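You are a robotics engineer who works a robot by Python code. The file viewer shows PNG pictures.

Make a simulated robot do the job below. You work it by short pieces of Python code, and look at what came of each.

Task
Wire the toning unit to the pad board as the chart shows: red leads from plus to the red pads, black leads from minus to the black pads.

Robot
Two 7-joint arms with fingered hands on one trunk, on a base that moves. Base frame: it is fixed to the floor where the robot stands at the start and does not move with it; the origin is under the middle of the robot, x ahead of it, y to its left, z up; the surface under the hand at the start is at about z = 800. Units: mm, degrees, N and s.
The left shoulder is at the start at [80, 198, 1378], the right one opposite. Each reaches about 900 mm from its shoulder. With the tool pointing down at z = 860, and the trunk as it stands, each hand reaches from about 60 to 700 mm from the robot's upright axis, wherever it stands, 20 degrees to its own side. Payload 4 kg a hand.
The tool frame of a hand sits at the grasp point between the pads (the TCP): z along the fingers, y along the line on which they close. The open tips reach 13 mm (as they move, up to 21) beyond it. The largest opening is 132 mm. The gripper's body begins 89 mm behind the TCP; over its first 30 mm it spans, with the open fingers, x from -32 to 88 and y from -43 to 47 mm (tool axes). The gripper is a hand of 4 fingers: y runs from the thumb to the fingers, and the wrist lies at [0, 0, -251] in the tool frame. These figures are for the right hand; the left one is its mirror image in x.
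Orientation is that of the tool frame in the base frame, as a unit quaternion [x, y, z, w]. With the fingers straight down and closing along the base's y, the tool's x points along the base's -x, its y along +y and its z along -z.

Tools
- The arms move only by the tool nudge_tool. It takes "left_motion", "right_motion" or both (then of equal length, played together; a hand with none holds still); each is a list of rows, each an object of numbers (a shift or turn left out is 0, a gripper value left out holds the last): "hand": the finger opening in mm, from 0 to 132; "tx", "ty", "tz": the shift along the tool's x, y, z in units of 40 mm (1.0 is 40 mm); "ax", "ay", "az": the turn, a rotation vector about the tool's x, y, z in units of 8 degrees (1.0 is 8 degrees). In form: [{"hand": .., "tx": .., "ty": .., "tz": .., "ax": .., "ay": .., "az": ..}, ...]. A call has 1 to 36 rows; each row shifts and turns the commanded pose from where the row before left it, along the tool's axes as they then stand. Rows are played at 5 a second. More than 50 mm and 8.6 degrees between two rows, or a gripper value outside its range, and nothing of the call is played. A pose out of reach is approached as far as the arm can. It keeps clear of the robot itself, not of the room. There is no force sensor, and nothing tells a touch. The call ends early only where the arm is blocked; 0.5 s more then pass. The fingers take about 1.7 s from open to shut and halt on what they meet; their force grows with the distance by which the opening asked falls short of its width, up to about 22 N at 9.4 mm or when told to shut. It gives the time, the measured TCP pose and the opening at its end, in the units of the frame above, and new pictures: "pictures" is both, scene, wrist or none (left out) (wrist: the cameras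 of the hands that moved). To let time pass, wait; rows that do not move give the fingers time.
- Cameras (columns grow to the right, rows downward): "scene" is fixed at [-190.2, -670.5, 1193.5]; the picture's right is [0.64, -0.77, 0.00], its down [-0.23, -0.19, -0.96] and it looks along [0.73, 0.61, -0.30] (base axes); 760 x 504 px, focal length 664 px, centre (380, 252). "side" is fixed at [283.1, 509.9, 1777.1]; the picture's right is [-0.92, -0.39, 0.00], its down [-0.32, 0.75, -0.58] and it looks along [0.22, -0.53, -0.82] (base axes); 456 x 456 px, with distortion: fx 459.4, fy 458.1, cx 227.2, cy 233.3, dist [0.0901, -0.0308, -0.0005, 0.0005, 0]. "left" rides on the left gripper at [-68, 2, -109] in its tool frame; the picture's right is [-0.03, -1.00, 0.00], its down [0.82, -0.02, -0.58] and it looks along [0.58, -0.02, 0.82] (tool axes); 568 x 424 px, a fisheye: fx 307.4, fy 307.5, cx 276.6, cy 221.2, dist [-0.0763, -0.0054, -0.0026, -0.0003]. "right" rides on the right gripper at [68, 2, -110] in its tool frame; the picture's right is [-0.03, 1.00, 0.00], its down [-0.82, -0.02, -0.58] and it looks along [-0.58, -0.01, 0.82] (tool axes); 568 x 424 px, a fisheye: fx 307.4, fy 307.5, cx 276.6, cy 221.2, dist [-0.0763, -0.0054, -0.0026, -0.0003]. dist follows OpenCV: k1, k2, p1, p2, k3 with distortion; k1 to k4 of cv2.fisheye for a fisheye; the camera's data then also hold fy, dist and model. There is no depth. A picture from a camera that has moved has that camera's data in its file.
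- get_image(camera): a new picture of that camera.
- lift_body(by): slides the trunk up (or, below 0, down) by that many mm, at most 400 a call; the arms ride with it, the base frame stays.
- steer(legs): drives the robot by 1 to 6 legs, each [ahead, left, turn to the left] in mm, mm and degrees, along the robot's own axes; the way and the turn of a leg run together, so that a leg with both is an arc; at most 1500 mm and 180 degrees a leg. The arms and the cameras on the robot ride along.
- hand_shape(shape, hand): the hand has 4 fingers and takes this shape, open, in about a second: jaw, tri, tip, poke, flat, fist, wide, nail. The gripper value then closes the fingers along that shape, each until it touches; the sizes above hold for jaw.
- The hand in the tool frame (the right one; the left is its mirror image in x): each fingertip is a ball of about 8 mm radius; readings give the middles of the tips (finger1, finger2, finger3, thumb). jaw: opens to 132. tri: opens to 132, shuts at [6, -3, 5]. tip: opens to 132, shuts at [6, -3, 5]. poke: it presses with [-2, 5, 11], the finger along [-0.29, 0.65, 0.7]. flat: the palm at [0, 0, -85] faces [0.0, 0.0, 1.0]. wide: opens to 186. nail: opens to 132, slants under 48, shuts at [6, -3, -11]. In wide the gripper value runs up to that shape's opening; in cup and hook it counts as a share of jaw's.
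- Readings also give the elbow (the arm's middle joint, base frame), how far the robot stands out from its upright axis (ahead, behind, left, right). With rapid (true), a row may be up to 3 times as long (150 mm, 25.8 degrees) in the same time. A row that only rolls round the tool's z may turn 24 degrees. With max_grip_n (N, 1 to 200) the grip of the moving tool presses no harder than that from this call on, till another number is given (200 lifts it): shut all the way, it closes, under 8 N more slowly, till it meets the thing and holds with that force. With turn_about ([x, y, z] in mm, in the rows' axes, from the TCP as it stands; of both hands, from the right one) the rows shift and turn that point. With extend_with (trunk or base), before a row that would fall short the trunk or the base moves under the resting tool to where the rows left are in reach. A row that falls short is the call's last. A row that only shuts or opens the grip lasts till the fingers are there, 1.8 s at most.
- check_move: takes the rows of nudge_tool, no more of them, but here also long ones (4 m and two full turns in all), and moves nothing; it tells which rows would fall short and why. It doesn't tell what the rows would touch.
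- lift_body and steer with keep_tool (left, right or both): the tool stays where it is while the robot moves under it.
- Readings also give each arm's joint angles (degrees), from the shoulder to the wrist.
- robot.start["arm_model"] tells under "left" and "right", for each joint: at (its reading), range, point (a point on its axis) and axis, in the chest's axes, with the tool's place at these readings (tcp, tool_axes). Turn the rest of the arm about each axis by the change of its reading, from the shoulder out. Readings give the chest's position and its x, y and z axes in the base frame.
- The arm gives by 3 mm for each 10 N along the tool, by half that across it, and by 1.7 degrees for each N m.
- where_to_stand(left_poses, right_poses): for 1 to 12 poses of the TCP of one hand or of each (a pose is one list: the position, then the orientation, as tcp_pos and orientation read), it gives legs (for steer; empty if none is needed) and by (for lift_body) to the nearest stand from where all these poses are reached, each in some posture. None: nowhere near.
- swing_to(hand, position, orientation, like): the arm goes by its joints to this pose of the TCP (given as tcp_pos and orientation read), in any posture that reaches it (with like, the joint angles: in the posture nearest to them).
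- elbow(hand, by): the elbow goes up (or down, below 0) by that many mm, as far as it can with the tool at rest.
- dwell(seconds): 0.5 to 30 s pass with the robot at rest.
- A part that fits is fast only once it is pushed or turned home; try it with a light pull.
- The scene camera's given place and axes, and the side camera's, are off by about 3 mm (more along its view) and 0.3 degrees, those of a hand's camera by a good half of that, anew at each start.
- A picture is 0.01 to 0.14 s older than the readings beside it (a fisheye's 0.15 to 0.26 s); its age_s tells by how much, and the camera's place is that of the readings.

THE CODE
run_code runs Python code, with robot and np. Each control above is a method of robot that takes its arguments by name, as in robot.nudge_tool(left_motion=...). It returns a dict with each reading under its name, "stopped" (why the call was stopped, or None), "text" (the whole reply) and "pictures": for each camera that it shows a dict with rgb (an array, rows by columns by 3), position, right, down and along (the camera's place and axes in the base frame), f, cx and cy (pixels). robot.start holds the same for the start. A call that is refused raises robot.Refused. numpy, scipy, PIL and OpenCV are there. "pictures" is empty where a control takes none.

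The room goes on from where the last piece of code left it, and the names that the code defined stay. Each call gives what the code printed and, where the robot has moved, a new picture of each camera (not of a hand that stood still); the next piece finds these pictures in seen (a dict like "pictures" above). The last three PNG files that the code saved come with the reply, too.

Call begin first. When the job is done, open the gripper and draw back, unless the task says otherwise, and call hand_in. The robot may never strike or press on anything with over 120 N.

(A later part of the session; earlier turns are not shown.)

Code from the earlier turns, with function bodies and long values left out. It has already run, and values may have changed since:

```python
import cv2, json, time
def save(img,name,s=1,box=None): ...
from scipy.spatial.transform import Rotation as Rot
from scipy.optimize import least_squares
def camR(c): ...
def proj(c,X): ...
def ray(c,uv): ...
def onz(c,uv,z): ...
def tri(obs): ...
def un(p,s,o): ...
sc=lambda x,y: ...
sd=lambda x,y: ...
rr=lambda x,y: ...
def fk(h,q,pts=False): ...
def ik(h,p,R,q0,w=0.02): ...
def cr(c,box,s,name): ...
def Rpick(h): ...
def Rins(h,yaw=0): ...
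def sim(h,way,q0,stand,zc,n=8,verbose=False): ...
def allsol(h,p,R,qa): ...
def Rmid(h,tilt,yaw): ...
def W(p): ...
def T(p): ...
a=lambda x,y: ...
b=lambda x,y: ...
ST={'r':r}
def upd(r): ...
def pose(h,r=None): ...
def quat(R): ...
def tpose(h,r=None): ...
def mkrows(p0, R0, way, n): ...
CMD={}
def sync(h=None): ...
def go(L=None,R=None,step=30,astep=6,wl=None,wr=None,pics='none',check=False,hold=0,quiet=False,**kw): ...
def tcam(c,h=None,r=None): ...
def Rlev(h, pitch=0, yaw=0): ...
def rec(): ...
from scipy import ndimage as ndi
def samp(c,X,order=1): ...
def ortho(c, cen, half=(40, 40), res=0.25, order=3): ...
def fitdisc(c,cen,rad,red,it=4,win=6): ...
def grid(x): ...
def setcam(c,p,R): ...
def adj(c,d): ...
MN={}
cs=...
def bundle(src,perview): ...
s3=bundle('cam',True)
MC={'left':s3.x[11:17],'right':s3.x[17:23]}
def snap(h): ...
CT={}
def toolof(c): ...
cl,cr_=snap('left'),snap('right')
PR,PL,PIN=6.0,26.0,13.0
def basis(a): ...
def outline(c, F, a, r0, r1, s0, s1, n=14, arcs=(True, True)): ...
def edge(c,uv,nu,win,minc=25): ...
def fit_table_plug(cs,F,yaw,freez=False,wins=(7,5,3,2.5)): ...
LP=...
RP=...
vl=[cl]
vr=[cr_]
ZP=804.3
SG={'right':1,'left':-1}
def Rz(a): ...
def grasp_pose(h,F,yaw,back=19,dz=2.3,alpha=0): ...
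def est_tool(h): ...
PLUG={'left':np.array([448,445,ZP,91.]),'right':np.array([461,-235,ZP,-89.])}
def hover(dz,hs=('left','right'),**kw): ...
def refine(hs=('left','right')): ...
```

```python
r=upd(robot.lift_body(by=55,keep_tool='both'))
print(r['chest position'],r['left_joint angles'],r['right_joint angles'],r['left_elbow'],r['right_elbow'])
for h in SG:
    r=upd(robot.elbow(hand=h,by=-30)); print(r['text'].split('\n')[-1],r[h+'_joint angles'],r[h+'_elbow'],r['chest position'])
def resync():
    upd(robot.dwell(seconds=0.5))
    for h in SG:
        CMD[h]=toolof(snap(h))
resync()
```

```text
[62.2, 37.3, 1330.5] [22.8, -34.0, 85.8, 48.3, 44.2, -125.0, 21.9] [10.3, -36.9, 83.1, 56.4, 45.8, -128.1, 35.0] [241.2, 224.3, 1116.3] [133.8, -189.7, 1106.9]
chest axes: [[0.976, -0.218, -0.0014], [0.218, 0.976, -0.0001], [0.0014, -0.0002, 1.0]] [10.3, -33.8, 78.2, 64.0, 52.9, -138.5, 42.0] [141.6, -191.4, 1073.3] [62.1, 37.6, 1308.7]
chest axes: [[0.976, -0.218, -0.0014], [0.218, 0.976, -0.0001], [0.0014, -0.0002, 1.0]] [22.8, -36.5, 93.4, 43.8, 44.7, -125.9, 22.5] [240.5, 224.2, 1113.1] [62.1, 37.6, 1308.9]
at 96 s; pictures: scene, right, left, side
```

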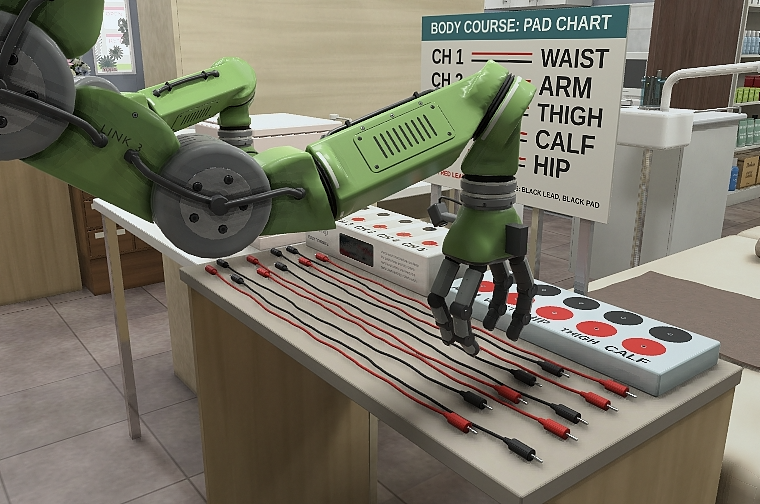

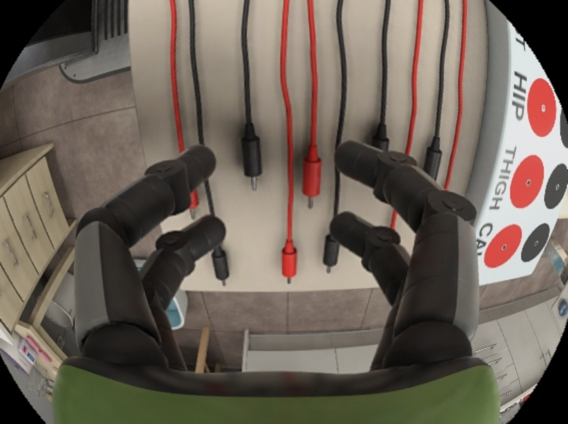

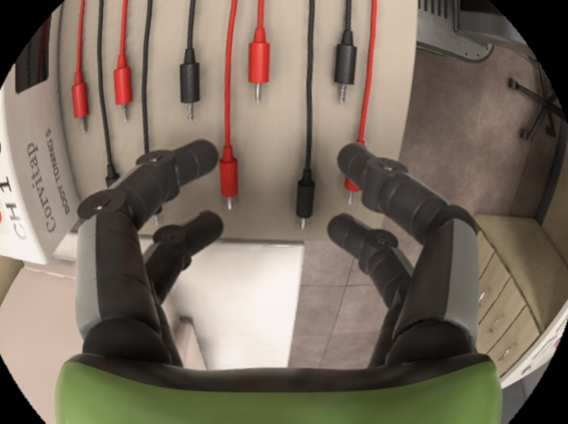

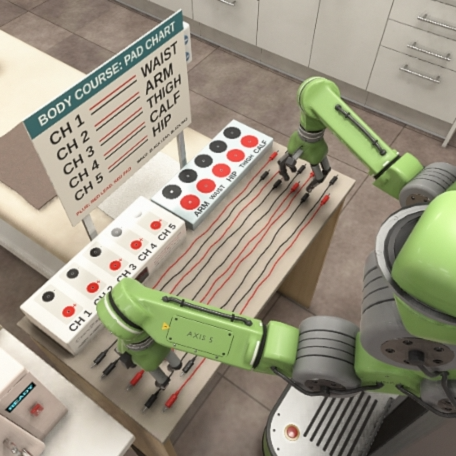

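```python
r=upd(robot.lift_body(by=65)); resync(); print(r['chest position'],CMD['left'][0],CMD['right'][0])
hover(70,wl=50,wr=50,step=15); hover(30,hold=2,step=15)
cs=refine()
hover(18,wl=22,wr=22,hold=4); 
cs={h:snap(h) for h in SG}
save(np.hstack([cs[h]['rgb'][90:330,160:400] for h in ('left','right')]),'a.png',3)
print(ST['r']['left_fingertips'],ST['r']['right_fingertips'])
```

```text
[62.3, 37.4, 1373.6] [470.61 387.06 946.85] [ 477.36 -210.79  949.09]
left at [448.4 408.9 880.6] err [-0.2  0.8 -1. ] [-0.2 -0.  -0.3] w 49.6 q [27, -37, 85, 47, 40, -118, 13] zc 1358.5
right at [ 459.2 -198.4  883.1] err [-1.1 -0.4  1.5] [ 0.   0.  -0.1] w 49.8 q [9, -38, 75, 64, 44, -126, 35] zc 1358.5
left at [448.4 408.7 841.9] err [-0.3  0.7  0.3] [-0.   0.2 -0.4] w 49.6 q [27, -34, 79, 45, 35, -110, 9] zc 1361.5
right at [ 458.7 -197.7  842.4] err [-1.7  0.3  0.8] [-0.   0.2 -0.1] w 49.8 q [9, -36, 69, 62, 39, -116, 29] zc 1361.5
left plug [448.04 444.58 804.3   90.97] 0.28 tool-cmd [-0.68  0.18  0.93]
right plug [ 461.08 -235.94  804.3   -89.68] 0.34 tool-cmd [-1.12  0.07  0.63]
left at [448.9 407.9 829.7] err [-0.4  0.5  0.1] [-0.   0.2 -0.4] w 21.8 q [27, -33, 77, 43, 34, -106, 7] zc 1365.5
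right at [ 462.7 -199.6  829.8] err [ 0.7 -0.6  0.2] [-0.1 -0.1  0.1] w 20.5 q [9, -34, 67, 59, 37, -112, 28] zc 1365.5
[[-17.5, 16.9, 4.8], [17.9, 17.4, 5.0], [18.1, -16.9, 5.0], [-18.3, -18.7, 4.8]] [[17.6, 17.5, 5.6], [-18.6, 17.8, 5.2], [-18.3, -16.8, 5.2], [17.6, -17.6, 4.7]]
at 102 s; pictures: scene, right, left, side, a.png
```

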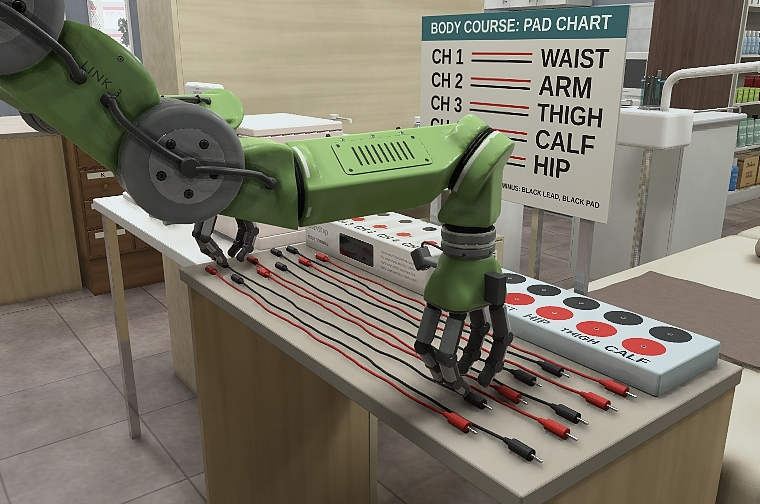

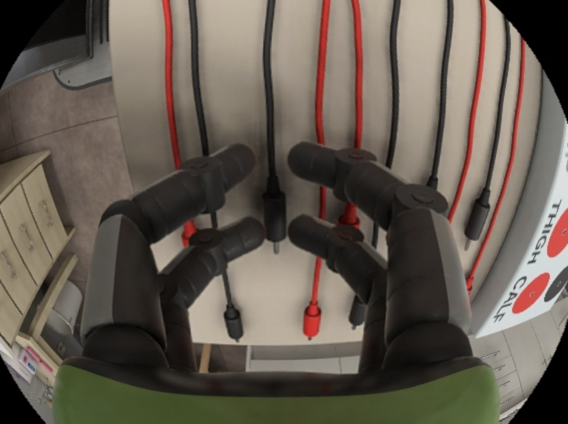

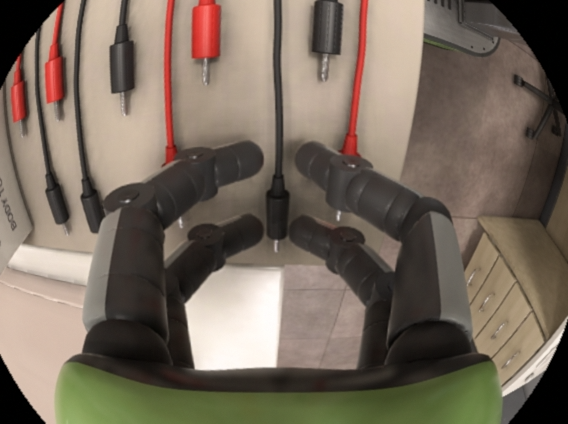

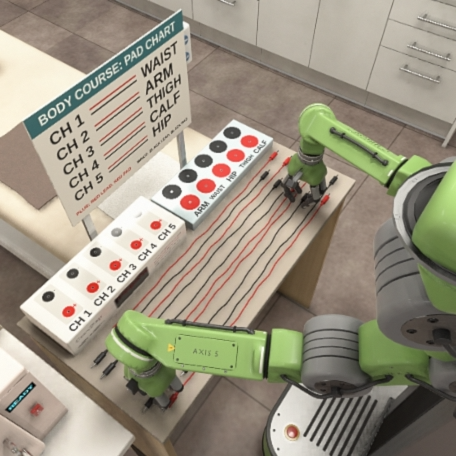

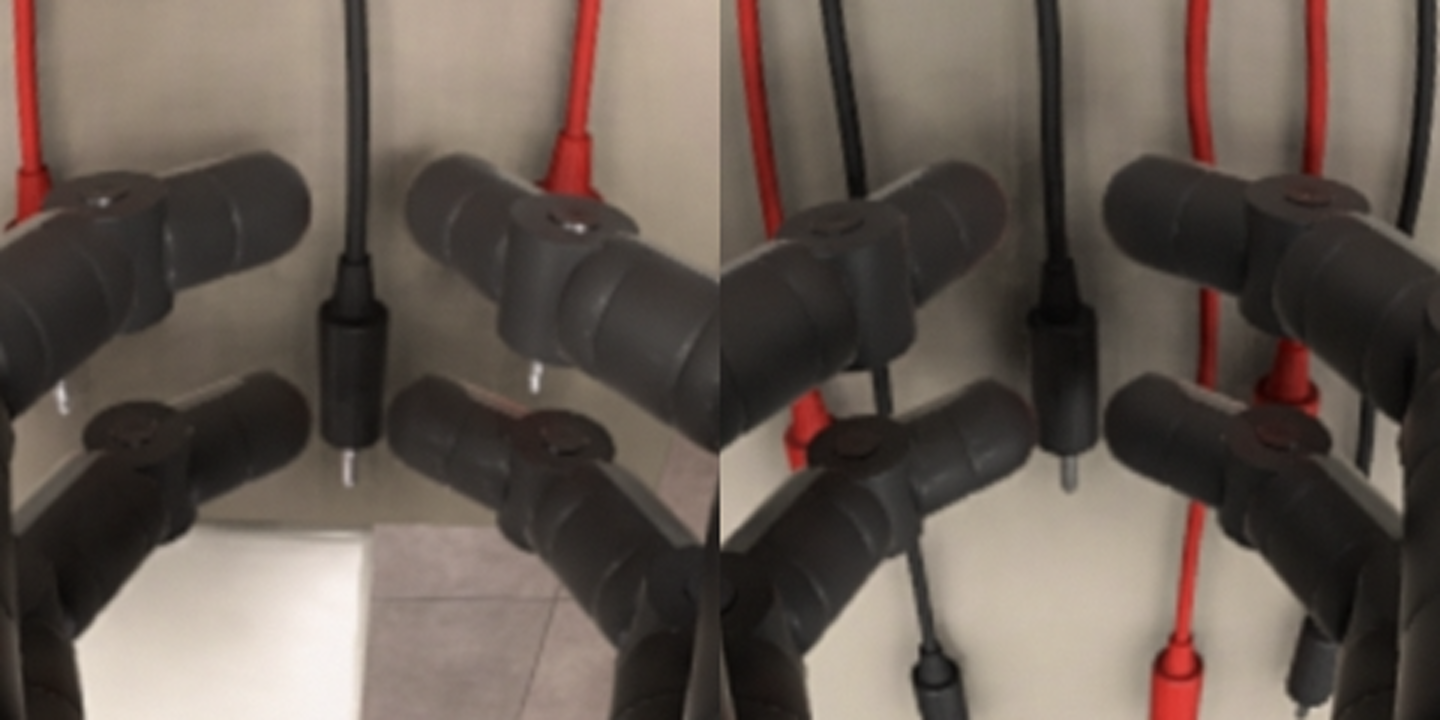

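```python
def toolcam(c):
    # camera expressed in the tool frame
    c=setcam(c,*CT[c['h']]); return c
def track(c,ref,box):
    a=cv2.cvtColor(c['rgb'],cv2.COLOR_RGB2GRAY).astype(np.float32); b=cv2.cvtColor(ref['rgb'],cv2.COLOR_RGB2GRAY).astype(np.float32)
    t=b[box[1]:box[3],box[0]:box[2]]; m=25; x0=max(box[0]-m,0);y0=max(box[1]-m,0)
    res=cv2.matchTemplate(a[y0:box[3]+m,x0:box[2]+m],t,cv2.TM_CCOEFF_NORMED); j,i=np.unravel_index(res.argmax(),res.shape)
    sp=lambda y0_,y1,y2:.5*(y0_-y2)/(y0_-2*y1+y2)
    return np.array([x0+i+sp(*res[j,i-1:i+2])-box[0],y0+j+sp(*res[j-1:j+2,i])-box[1]]),res.max()
hover(5,step=5,hold=1,quiet=True); ref={h:snap(h) for h in SG}
save(np.hstack([ref[h]['rgb'] for h in ('left','right')]),'a.png',1.5)
for dz in [3,2,1,0,-1,-2]:
    r=hover(dz,hold=1,quiet=True); cs={h:snap(h) for h in SG}
    print(dz,[(track(cs[h],ref[h],{'left':(315,50,345,100),'right':(300,310,330,350)}[h])[0],toolof(cs[h])[0][2].round(1),np.array(r[h+'_fingertips'])[:,2].mean().round(1)) for h in ('left','right')])
```

```text
3 [(array([1.52, 0.17]), np.float64(815.9), np.float64(4.7)), (array([0.26, 0.16]), np.float64(814.7), np.float64(4.9))]
2 [(array([2.55, 1.65]), np.float64(815.0), np.float64(4.7)), (array([-0.67,  2.32]), np.float64(815.3), np.float64(4.9))]
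1 [(array([ 3.07, -0.15]), np.float64(814.6), np.float64(4.8)), (array([-0.38,  2.66]), np.float64(815.4), np.float64(4.9))]
0 [(array([3.6 , 0.15]), np.float64(814.5), np.float64(4.9)), (array([-0.49,  2.8 ]), np.float64(815.2), np.float64(4.8))]
left at [449.7 408.5 814.9] err [0.4 1.1 4.3] [ 0.  -0.2 -0.2] w 22.1 q [27, -31, 74, 42, 32, -103, 6] zc 1365.9
right at [ 463.8 -199.6  815.3] err [ 1.8 -0.6  4.7] [ 0.1 -0.5 -0. ] w 20.9 q [9, -33, 65, 58, 35, -109, 26] zc 1365.9
-1 [(array([2.76, 0.33]), np.float64(814.7), np.float64(5.6)), (array([-0.72,  2.76]), np.float64(815.2), np.float64(5.5))]
left at [450.  408.6 814.5] err [0.7 1.2 4.9] [-0.  -0.4 -0.3] w 22.9 q [27, -31, 74, 42, 32, -103, 6] zc 1366.0
-2 [(array([3.84, 0.39]), np.float64(814.7), np.float64(4.9)), (array([-0.91,  2.7 ]), np.float64(814.0), np.float64(4.9))]
at 108 s; pictures: scene, right, left, side, a.png
```

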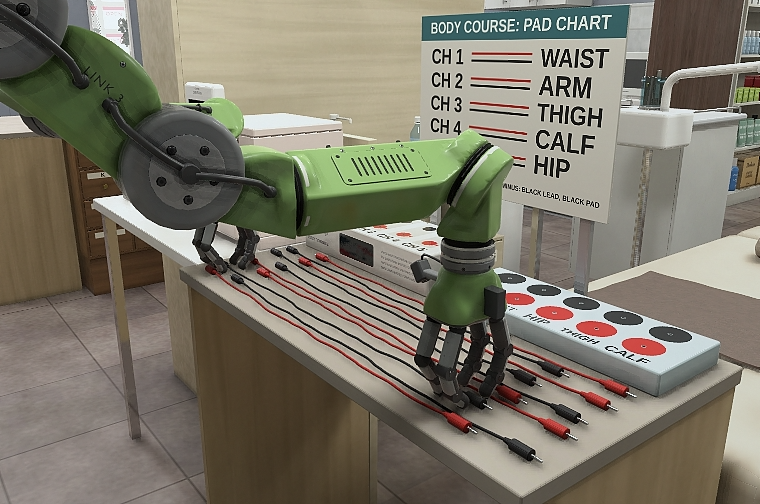

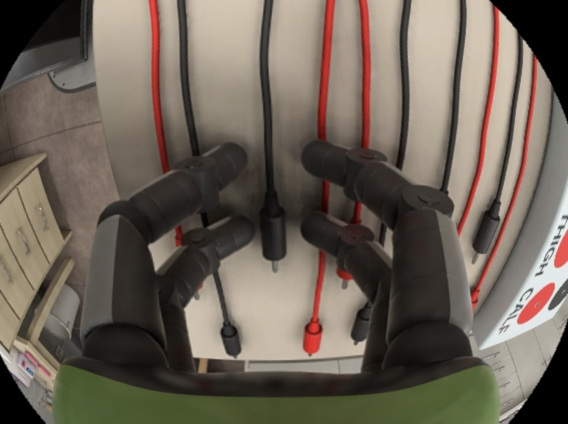

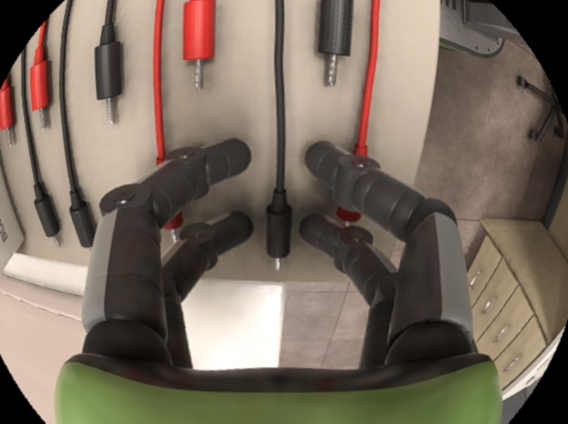

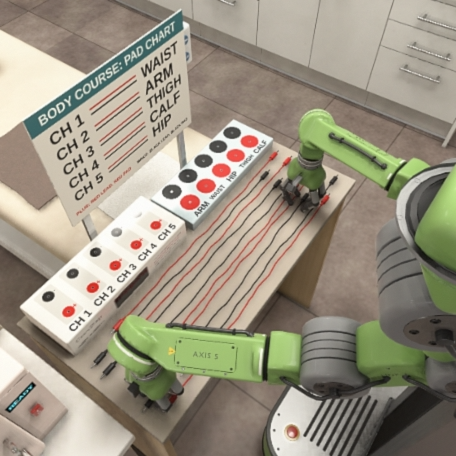

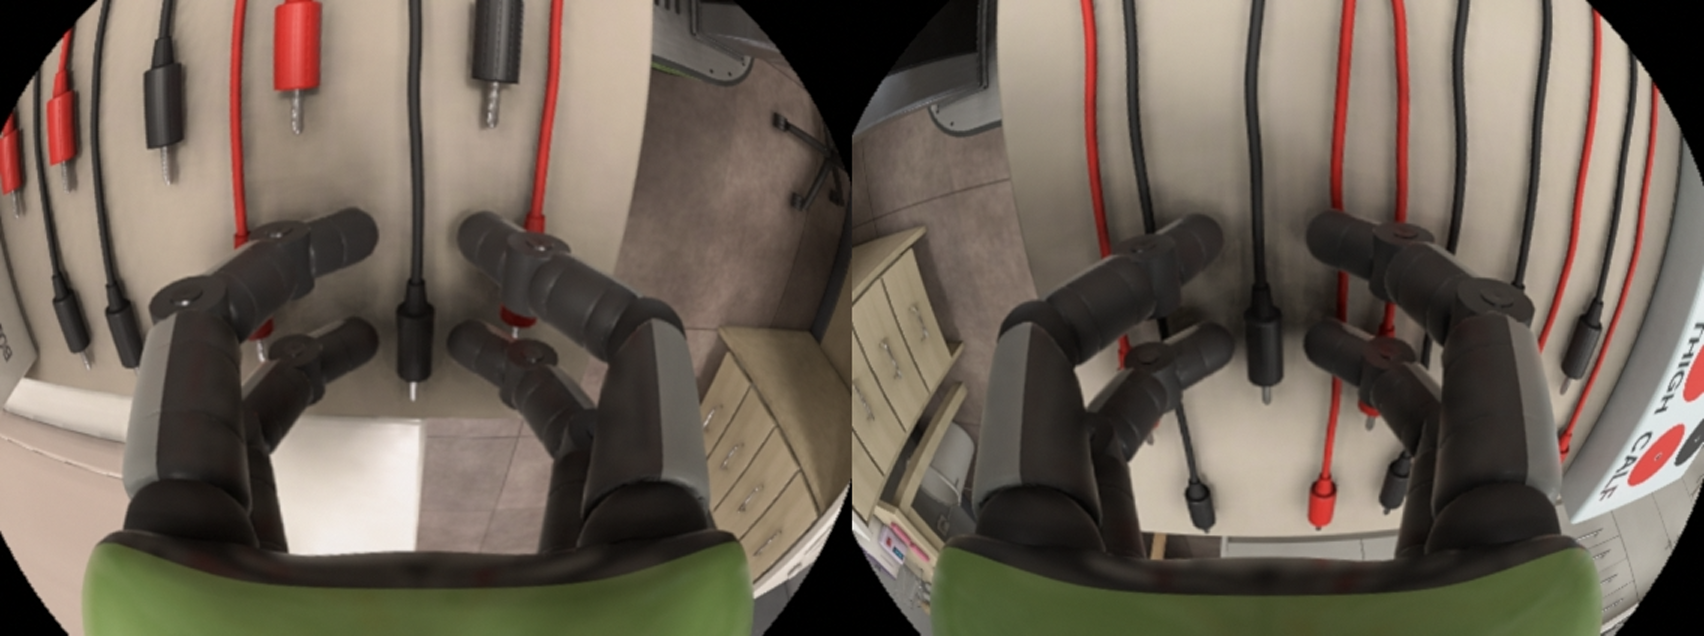

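```python
print(ST['r']['left_fingertips'],ST['r']['right_fingertips'])
r=hover(3.3,hold=2)
print(r['left_fingertips'],r['right_fingertips'])
cs={h:snap(h) for h in SG}
def draw_plug(im,c,F,a,s,o,col=(0,255,0)):
    for (r0,r1,s0,s1) in [(PR,PR,-PL,0),(1.75,1.75,0,PIN),(2.5,3.5,-PL-10,-PL)]:
        uv,_,_=outline(c,F,a,r0,r1,s0,s1,n=6)
        for p in (uv-o+.5)*s-.5: cv2.circle(im,(int(round(p[0])),int(round(p[1]))),1,col,-1)
def crop(c,box,s): return cv2.resize(c['rgb'][box[1]:box[3],box[0]:box[2]],None,fx=s,fy=s,interpolation=cv2.INTER_CUBIC)
ims=[]
for h in ('left','right'):
    c=cs[h]; x,e=fit_table_plug([c],PLUG[h][:3],PLUG[h][3],True); p,R=toolof(c); print(h,x,e,'in tool',R.T@(x[:3]-p))
    im=crop(c,(200,120,360,290),5); draw_plug(im,c,x[:3],Rz(x[3])[:,0],5,(200,120))
    for t in r[h+'_fingertips']:
        X=p+R@np.array(t); uv=(proj(c,X)[0]-(200,120)+.5)*5-.5; cv2.circle(im,(int(uv[0]),int(uv[1])),int(8/np.linalg.norm(X-c['position'])*307*5),(255,255,0),1)
    ims.append(im)
save(np.hstack(ims),'a.png')
```

```text
[[-17.7, 19.0, 4.6], [18.6, 18.9, 5.3], [17.4, -19.4, 4.9], [-17.6, -19.4, 4.8]] [[17.8, 19.2, 5.0], [-18.6, 19.6, 4.9], [-18.9, -19.2, 5.1], [18.4, -19.2, 4.6]]
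left at [449.8 408.2 815.4] err [0.5 0.8 0.5] [-0.1  0.1 -0.4] w 23.0 q [27, -31, 75, 42, 32, -104, 6] zc 1367.0
right at [ 461.  -197.9  816.1] err [-1.   1.1  1.2] [ 0.  0. -0.] w 21.2 q [9, -33, 65, 58, 35, -110, 26] zc 1367.0
[[-17.9, 20.0, 4.8], [18.6, 18.9, 5.3], [17.4, -19.4, 4.9], [-17.6, -19.4, 4.8]] [[18.0, 19.5, 5.8], [-17.8, 19.0, 6.3], [-18.9, -19.2, 5.1], [18.4, -19.2, 4.6]]
left [448.68 445.42 803.68  91.42] 0.10979386544056143 in tool [37.39 -0.67 12.33]
right [ 461.04 -232.    807.94  -90.08] 0.06020424376886401 in tool [-33.99  -0.27   8.15]
at 109 s; pictures: scene, side, a.png
```

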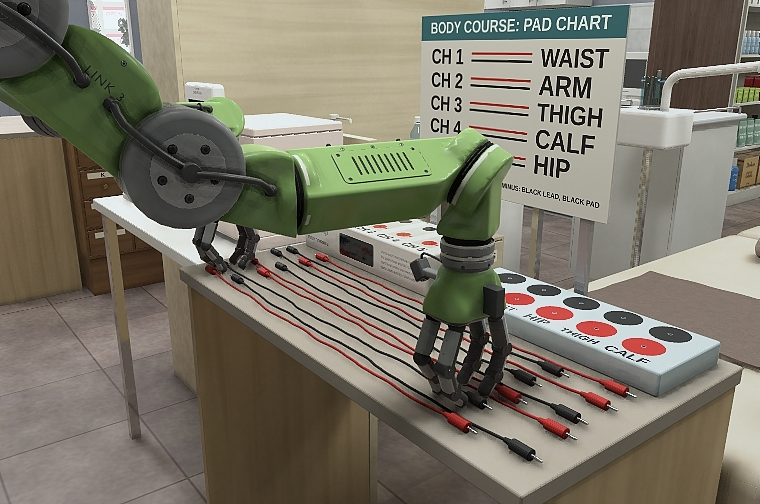

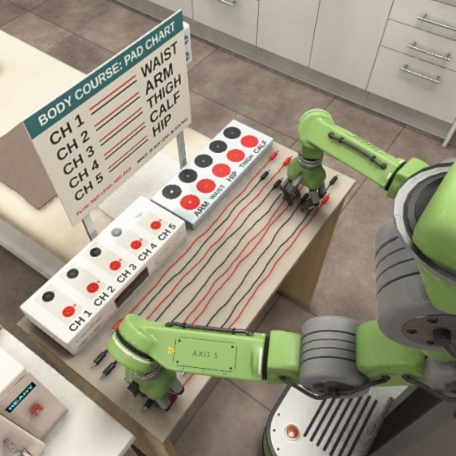

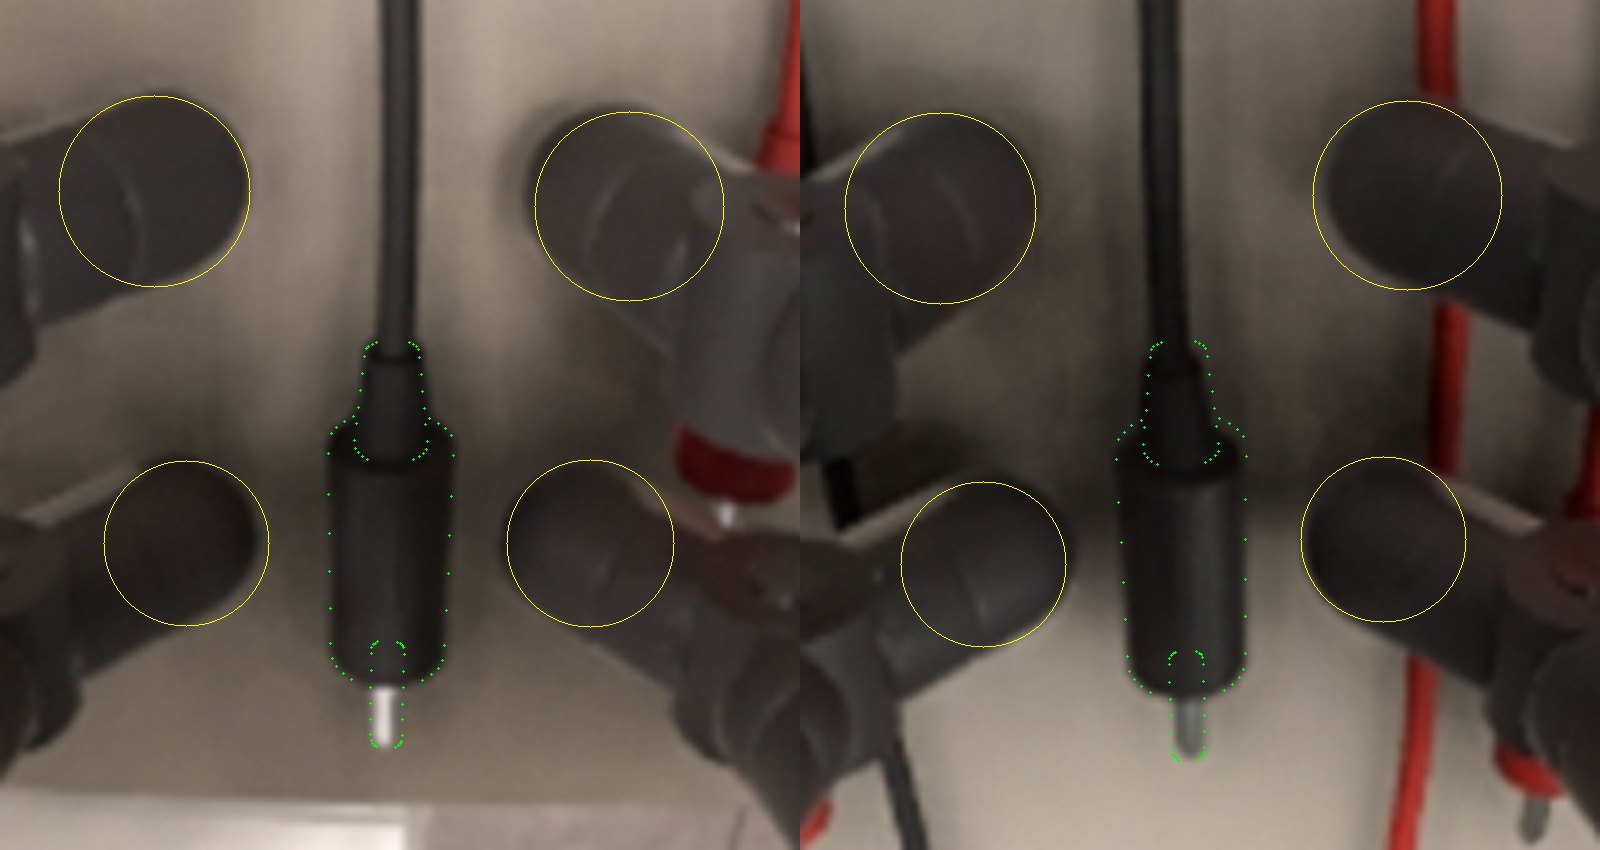

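```python
hover(2.5,wl=15,wr=15,hold=5)
hover(1.5,hold=2)
r=hover(1.5,wl=7,wr=7,hold=6)
print(r['left_fingertips'],r['right_fingertips'])
def show(name='a.png',box=(200,120,360,290),s=5,hs=('left','right')):
    cs={h:snap(h) for h in hs}; save(np.hstack([crop(cs[h],box,s) for h in hs]),name); return cs
cs=show('a.png')
r=go(L=(CMD['left'][0]+[0,-3,25],None),R=(CMD['right'][0]+[0,3,25],None),step=8,hold=2)
print(r['left_fingertips'],r['right_fingertips'])
cs=show('b.png')
```

```text
left at [449.1 408.1 815. ] err [-0.2  0.7  0.9] [-0.1  0.1 -0.4] w 15.6 q [27, -32, 75, 42, 32, -104, 6] zc 1367.1
right at [ 462.8 -198.9  815.2] err [0.8 0.1 1.1] [-0.2 -0.  -0. ] w 15.4 q [9, -33, 65, 58, 35, -110, 26] zc 1367.1
left at [449.2 408.5 815. ] err [-0.1  1.1  1.9] [ 0.1  0.1 -0.3] w 15.4 q [27, -31, 75, 42, 32, -103, 6] zc 1367.1
right at [ 461.7 -199.7  814.4] err [-0.3 -0.7  1.3] [-0.2 -0.  -0. ] w 16.2 q [9, -32, 65, 58, 35, -109, 26] zc 1367.1
left at [449.2 408.1 815.2] err [-0.1  0.7  2.1] [-0.1 -0.1 -0.3] w 6.5 q [27, -31, 75, 42, 32, -103, 6] zc 1367.1
right at [ 461.8 -198.3  815.3] err [-0.2  0.8  2.2] [-0.2 -0.   0.1] w 7.1 q [9, -33, 65, 58, 35, -110, 26] zc 1367.1
[[-17.5, 11.5, 5.1], [18.1, 13.3, 4.7], [17.8, -12.3, 6.8], [-17.9, -10.7, 5.1]] [[17.9, 10.7, 4.7], [-18.8, 12.7, 5.9], [-17.5, -12.9, 6.2], [18.0, -11.4, 5.0]]
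left at [448.5 404.9 839.2] err [-0.8  0.5  1.1] [-0.1 -0.1 -0.3] w 6.1 q [26, -34, 79, 44, 34, -107, 8] zc 1366.4
right at [ 461.4 -196.3  839.2] err [-0.6 -0.3  1.1] [-0.1 -0.1  0.1] w 7.6 q [8, -35, 69, 59, 38, -114, 29] zc 1366.4
[[-17.5, 11.5, 5.1], [18.3, 12.1, 5.6], [17.8, -11.6, 4.7], [-17.9, -10.7, 5.1]] [[17.9, 10.7, 4.7], [-18.1, 11.2, 5.0], [-18.8, -12.5, 5.5], [18.0, -11.4, 5.0]]
at 115 s; pictures: scene, right, left, side, a.png, b.png
```

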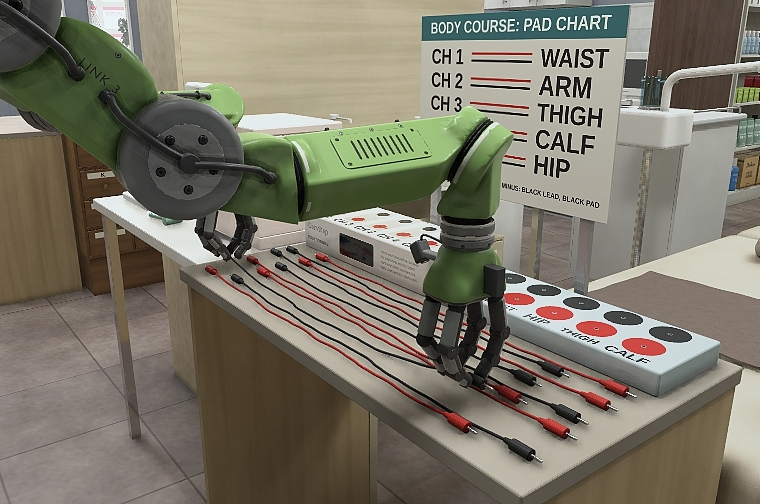

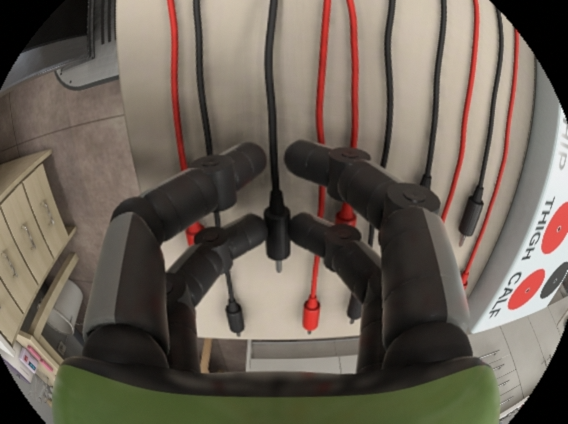

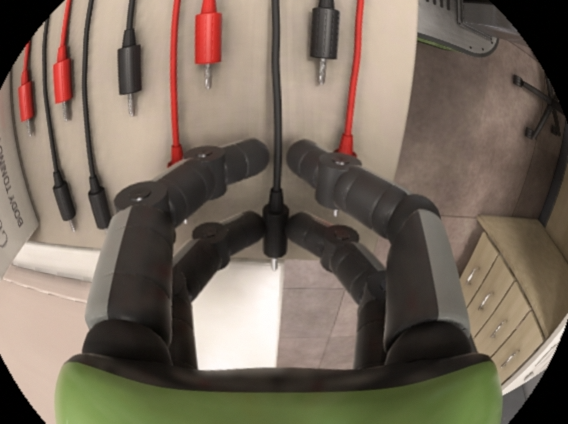

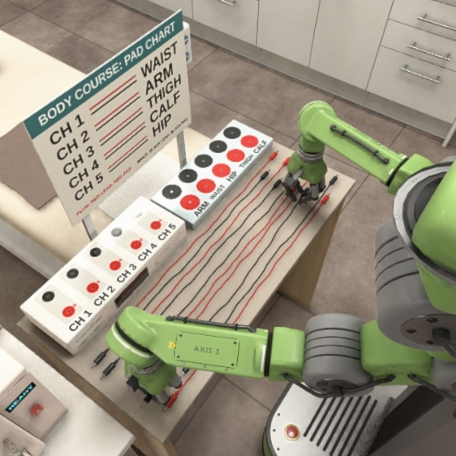

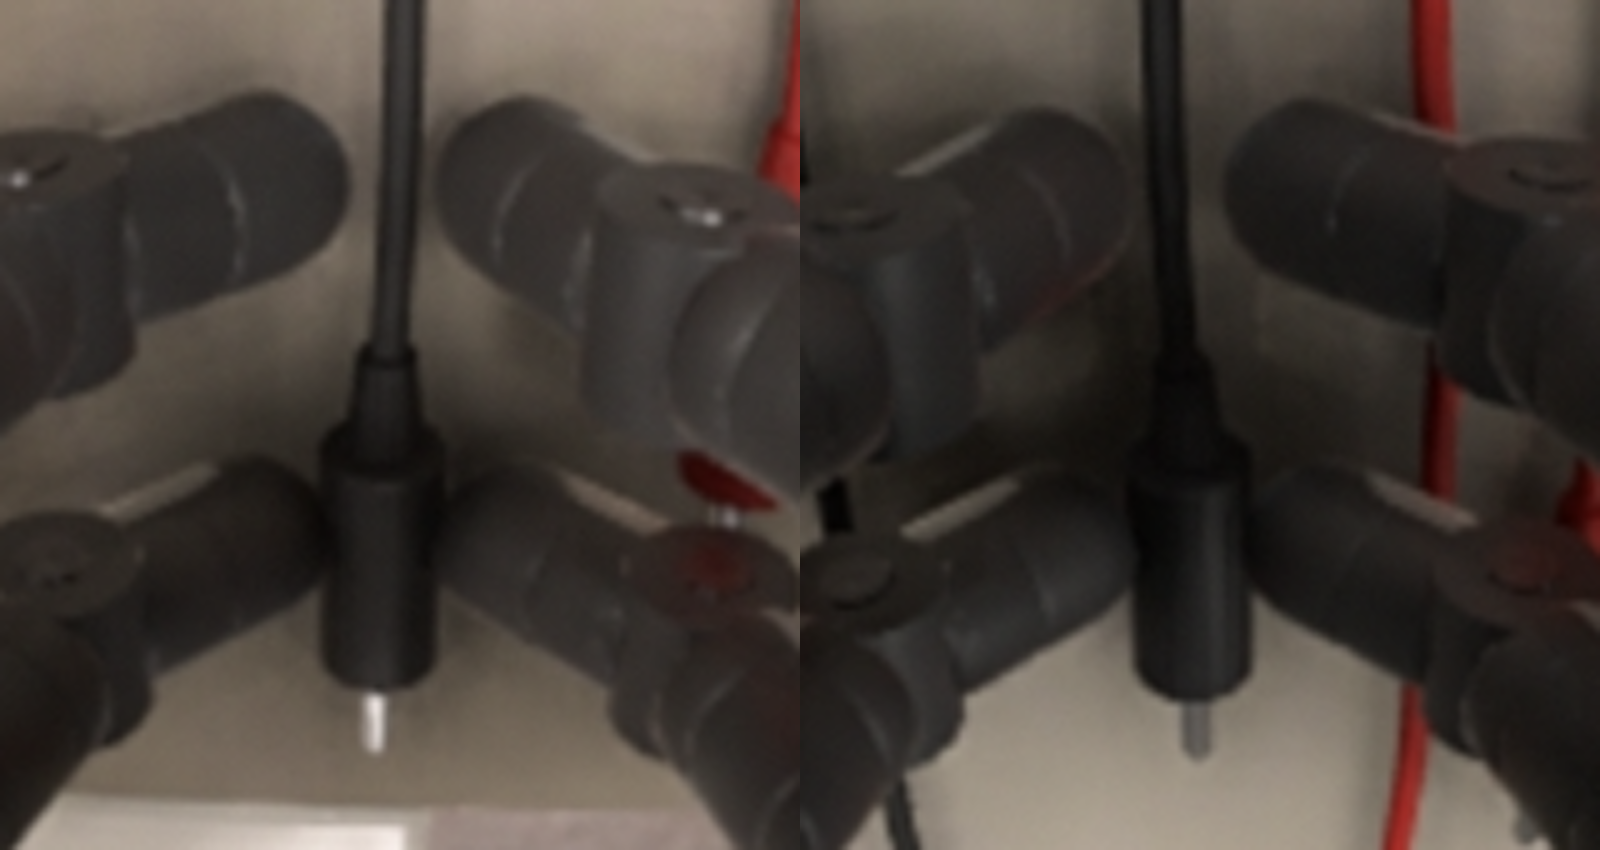

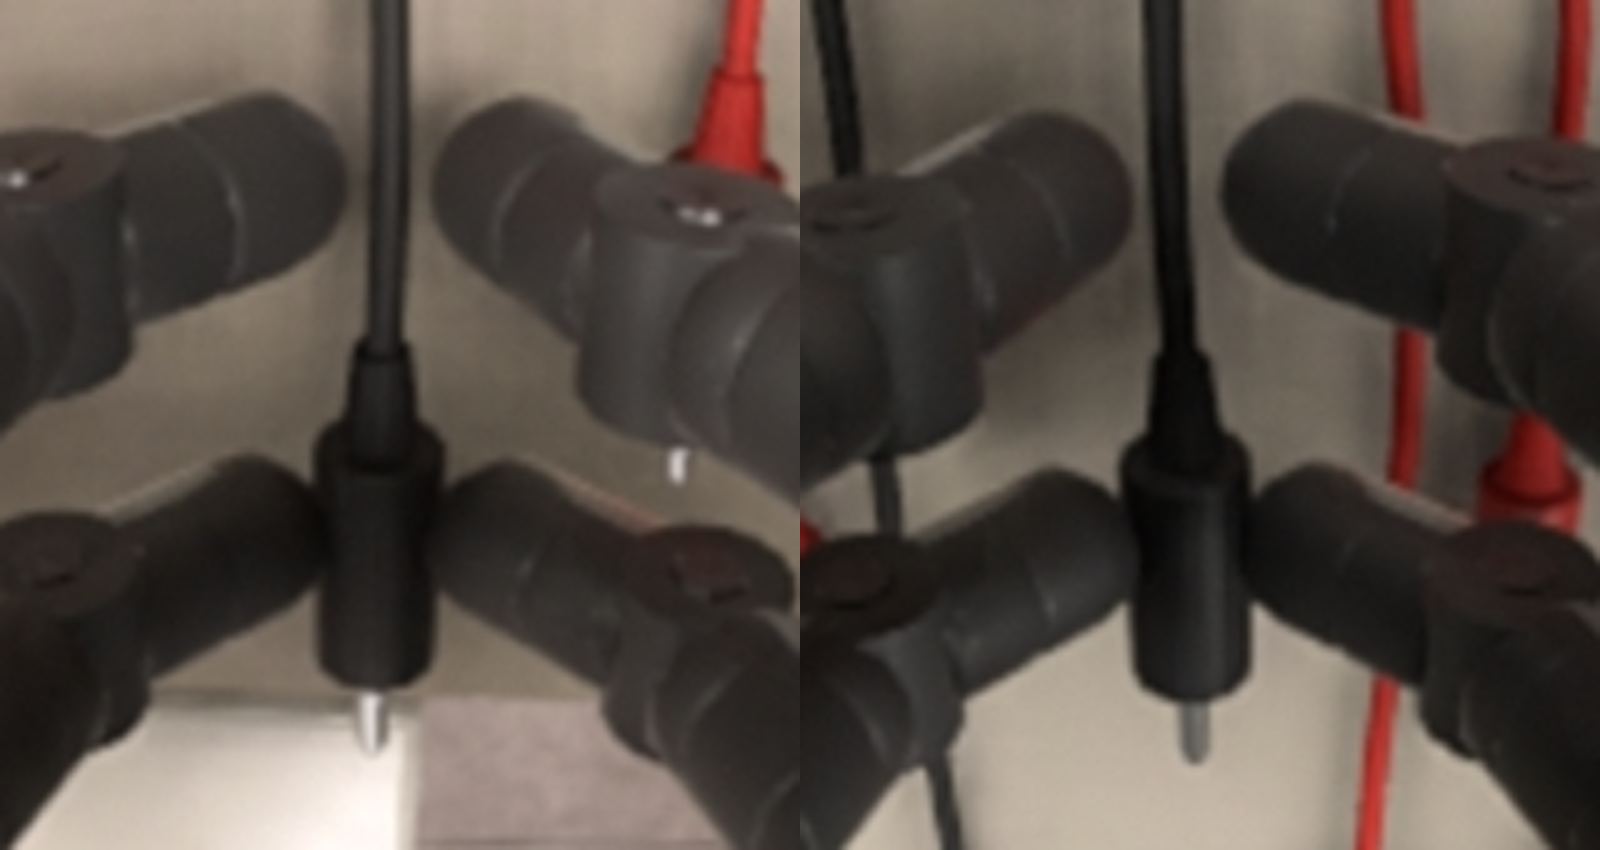

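```python
go(L=[((470,370,900),None),((520,330,960),Rpick('left'))],R=[((480,-170,900),None),((520,-140,960),Rpick('right'))],step=15,astep=4)
go(L=[((560,280,970),Rmid('left',35,15)),((600,250,970),Rlev('left',30,45))],R=[((570,-110,970),Rmid('right',35,15)),((600,-100,970),Rlev('right',30,45))],step=15,astep=4,hold=3)
cs=show('a.png')
```

```text
left at [519.2 329.3 961. ] err [-0.8 -0.7  1. ] [ 0.1 -0.1 -0. ] w 6.2 q [12, -27, 90, 41, 48, -131, 36] zc 1368.7
right at [ 520.8 -139.5  960.8] err [0.8 0.5 0.8] [-0.2  0.1 -0.1] w 7.1 q [-1, -28, 88, 46, 49, -133, 51] zc 1368.7
left at [599.1 250.7 969.9] err [-0.9  0.7 -0.1] [ 0.1 -0.  -0.1] w 6.1 q [27, -36, 82, 45, 84, -89, 36] zc 1356.7
right at [598.7 -99.6 970.9] err [-1.3  0.4  0.9] [-0.5 -0.1  0.1] w 7.8 q [18, -40, 78, 55, 79, -82, 40] zc 1356.7
at 123 s; pictures: scene, right, left, side, a.png
```

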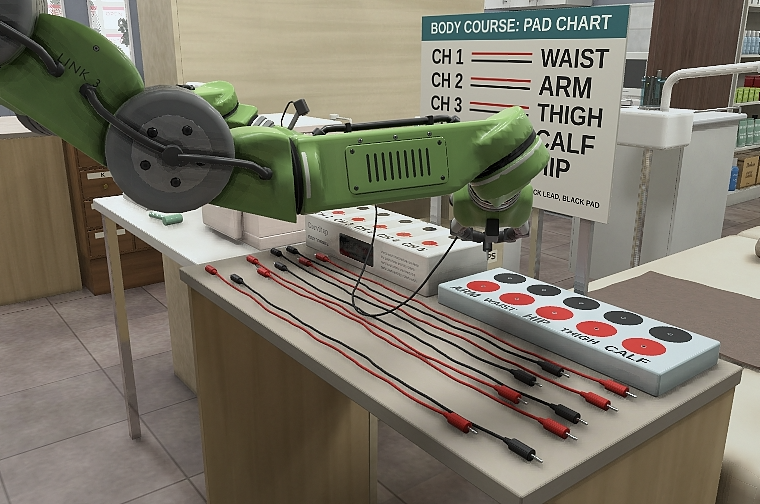

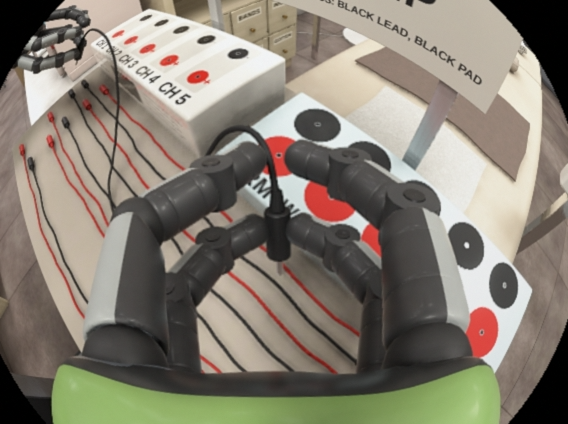

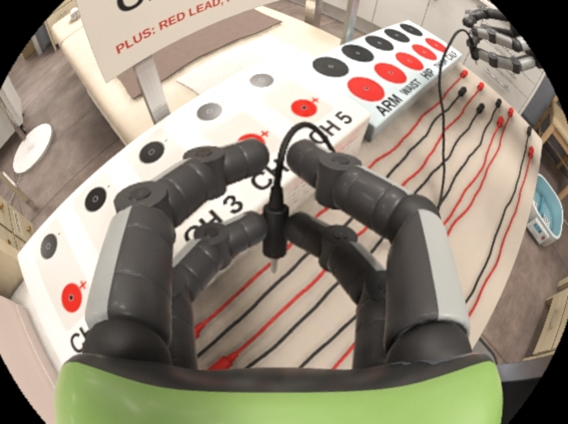

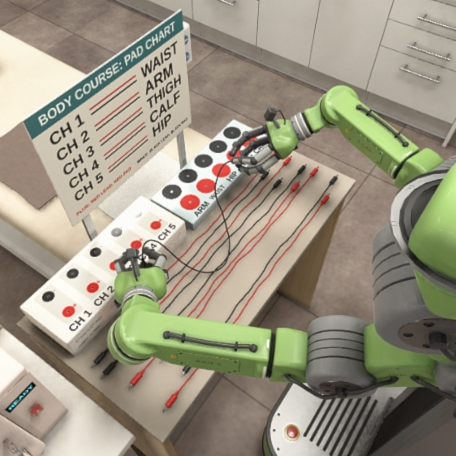

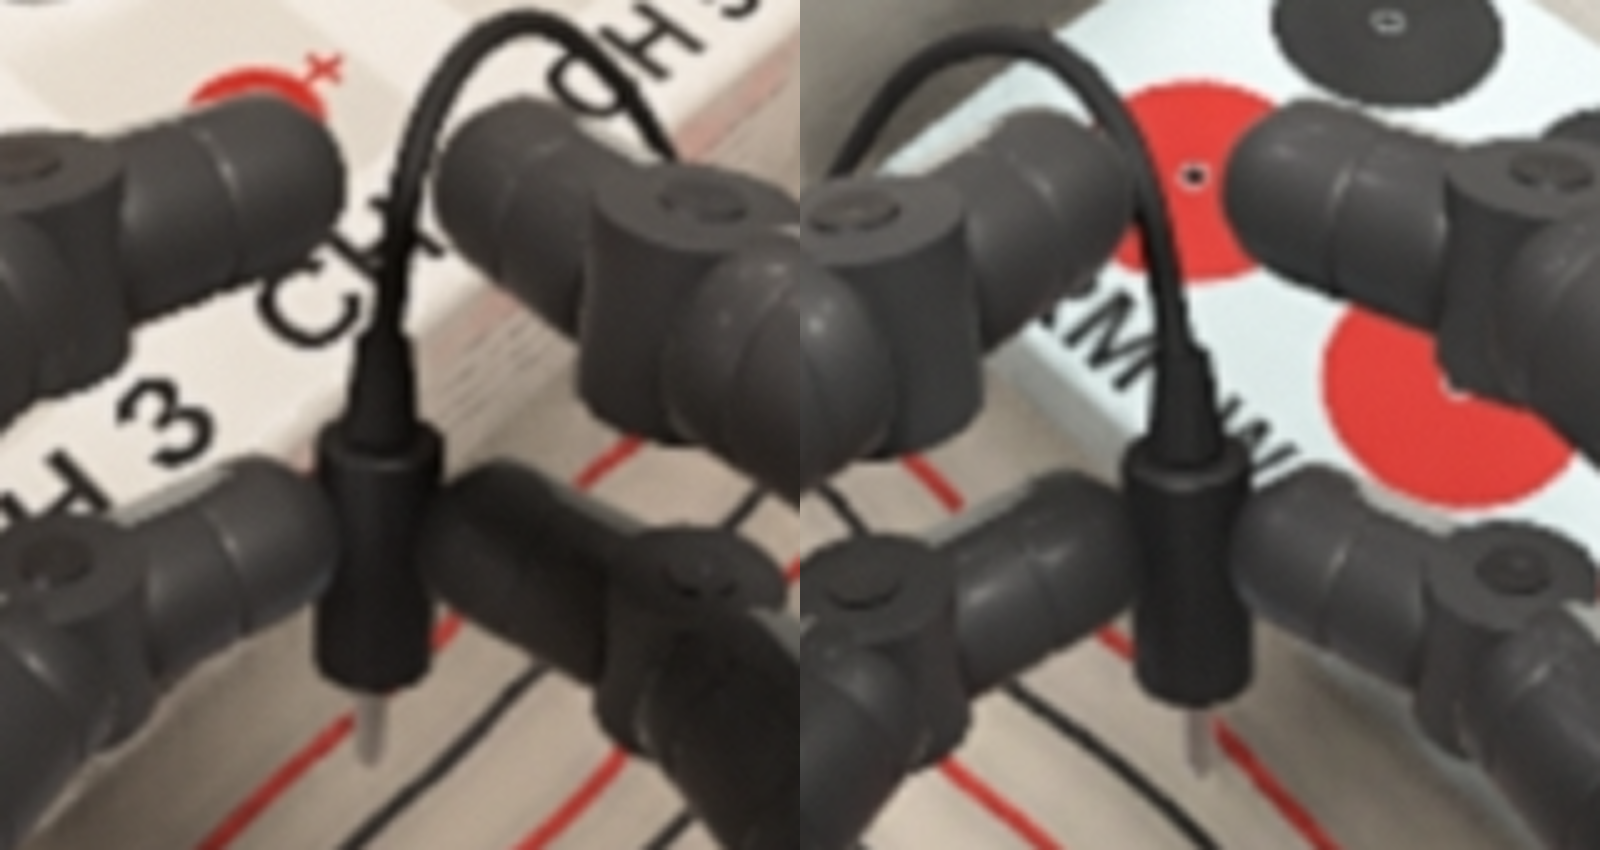

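```python
go(L=((650,140,970),Rlev('left',15,45)),R=((650,10,970),Rlev('right',15,45)),step=15,astep=4,hold=4)
cs={h:snap(h) for h in SG}
def plug_nom(h,c,al=0):
    p,R=toolof(c); a=R@np.array([-SG[h]*np.cos(np.radians(al)),0,np.sin(np.radians(al))]); G=p+R@np.array([-18*SG[h],0,9.]); return G+a*18,a
def around(c,X,half=(45,50),s=8):
    uv=proj(c,X)[0]; o=np.array([int(np.clip(uv[0]-half[0],0,568-2*half[0])),int(np.clip(uv[1]-half[1],0,424-2*half[1]))])
    return crop(c,(o[0],o[1],o[0]+2*half[0],o[1]+2*half[1]),s),o
ims=[]
for h,o_ in (('left','right'),('right','left')):
    F,a=plug_nom(h,cs[h]); im,o=around(cs[o_],F-a*15); draw_plug(im,cs[o_],F,a,8,o); ims.append(im)
save(np.hstack(ims),'a.png')
```

```text
left at [649.1 138.9 968.8] err [-0.9 -1.1 -1.2] [0.2 0.  0.1] w 6.1 q [11, -29, 68, 44, 94, -64, 20] zc 1362.8
right at [649.3   9.1 970.3] err [-0.7 -0.9  0.3] [-0.2 -0.2  0.1] w 7.3 q [2, -28, 63, 51, 89, -56, 22] zc 1362.8
at 127 s; pictures: scene, right, left, side, a.png
```

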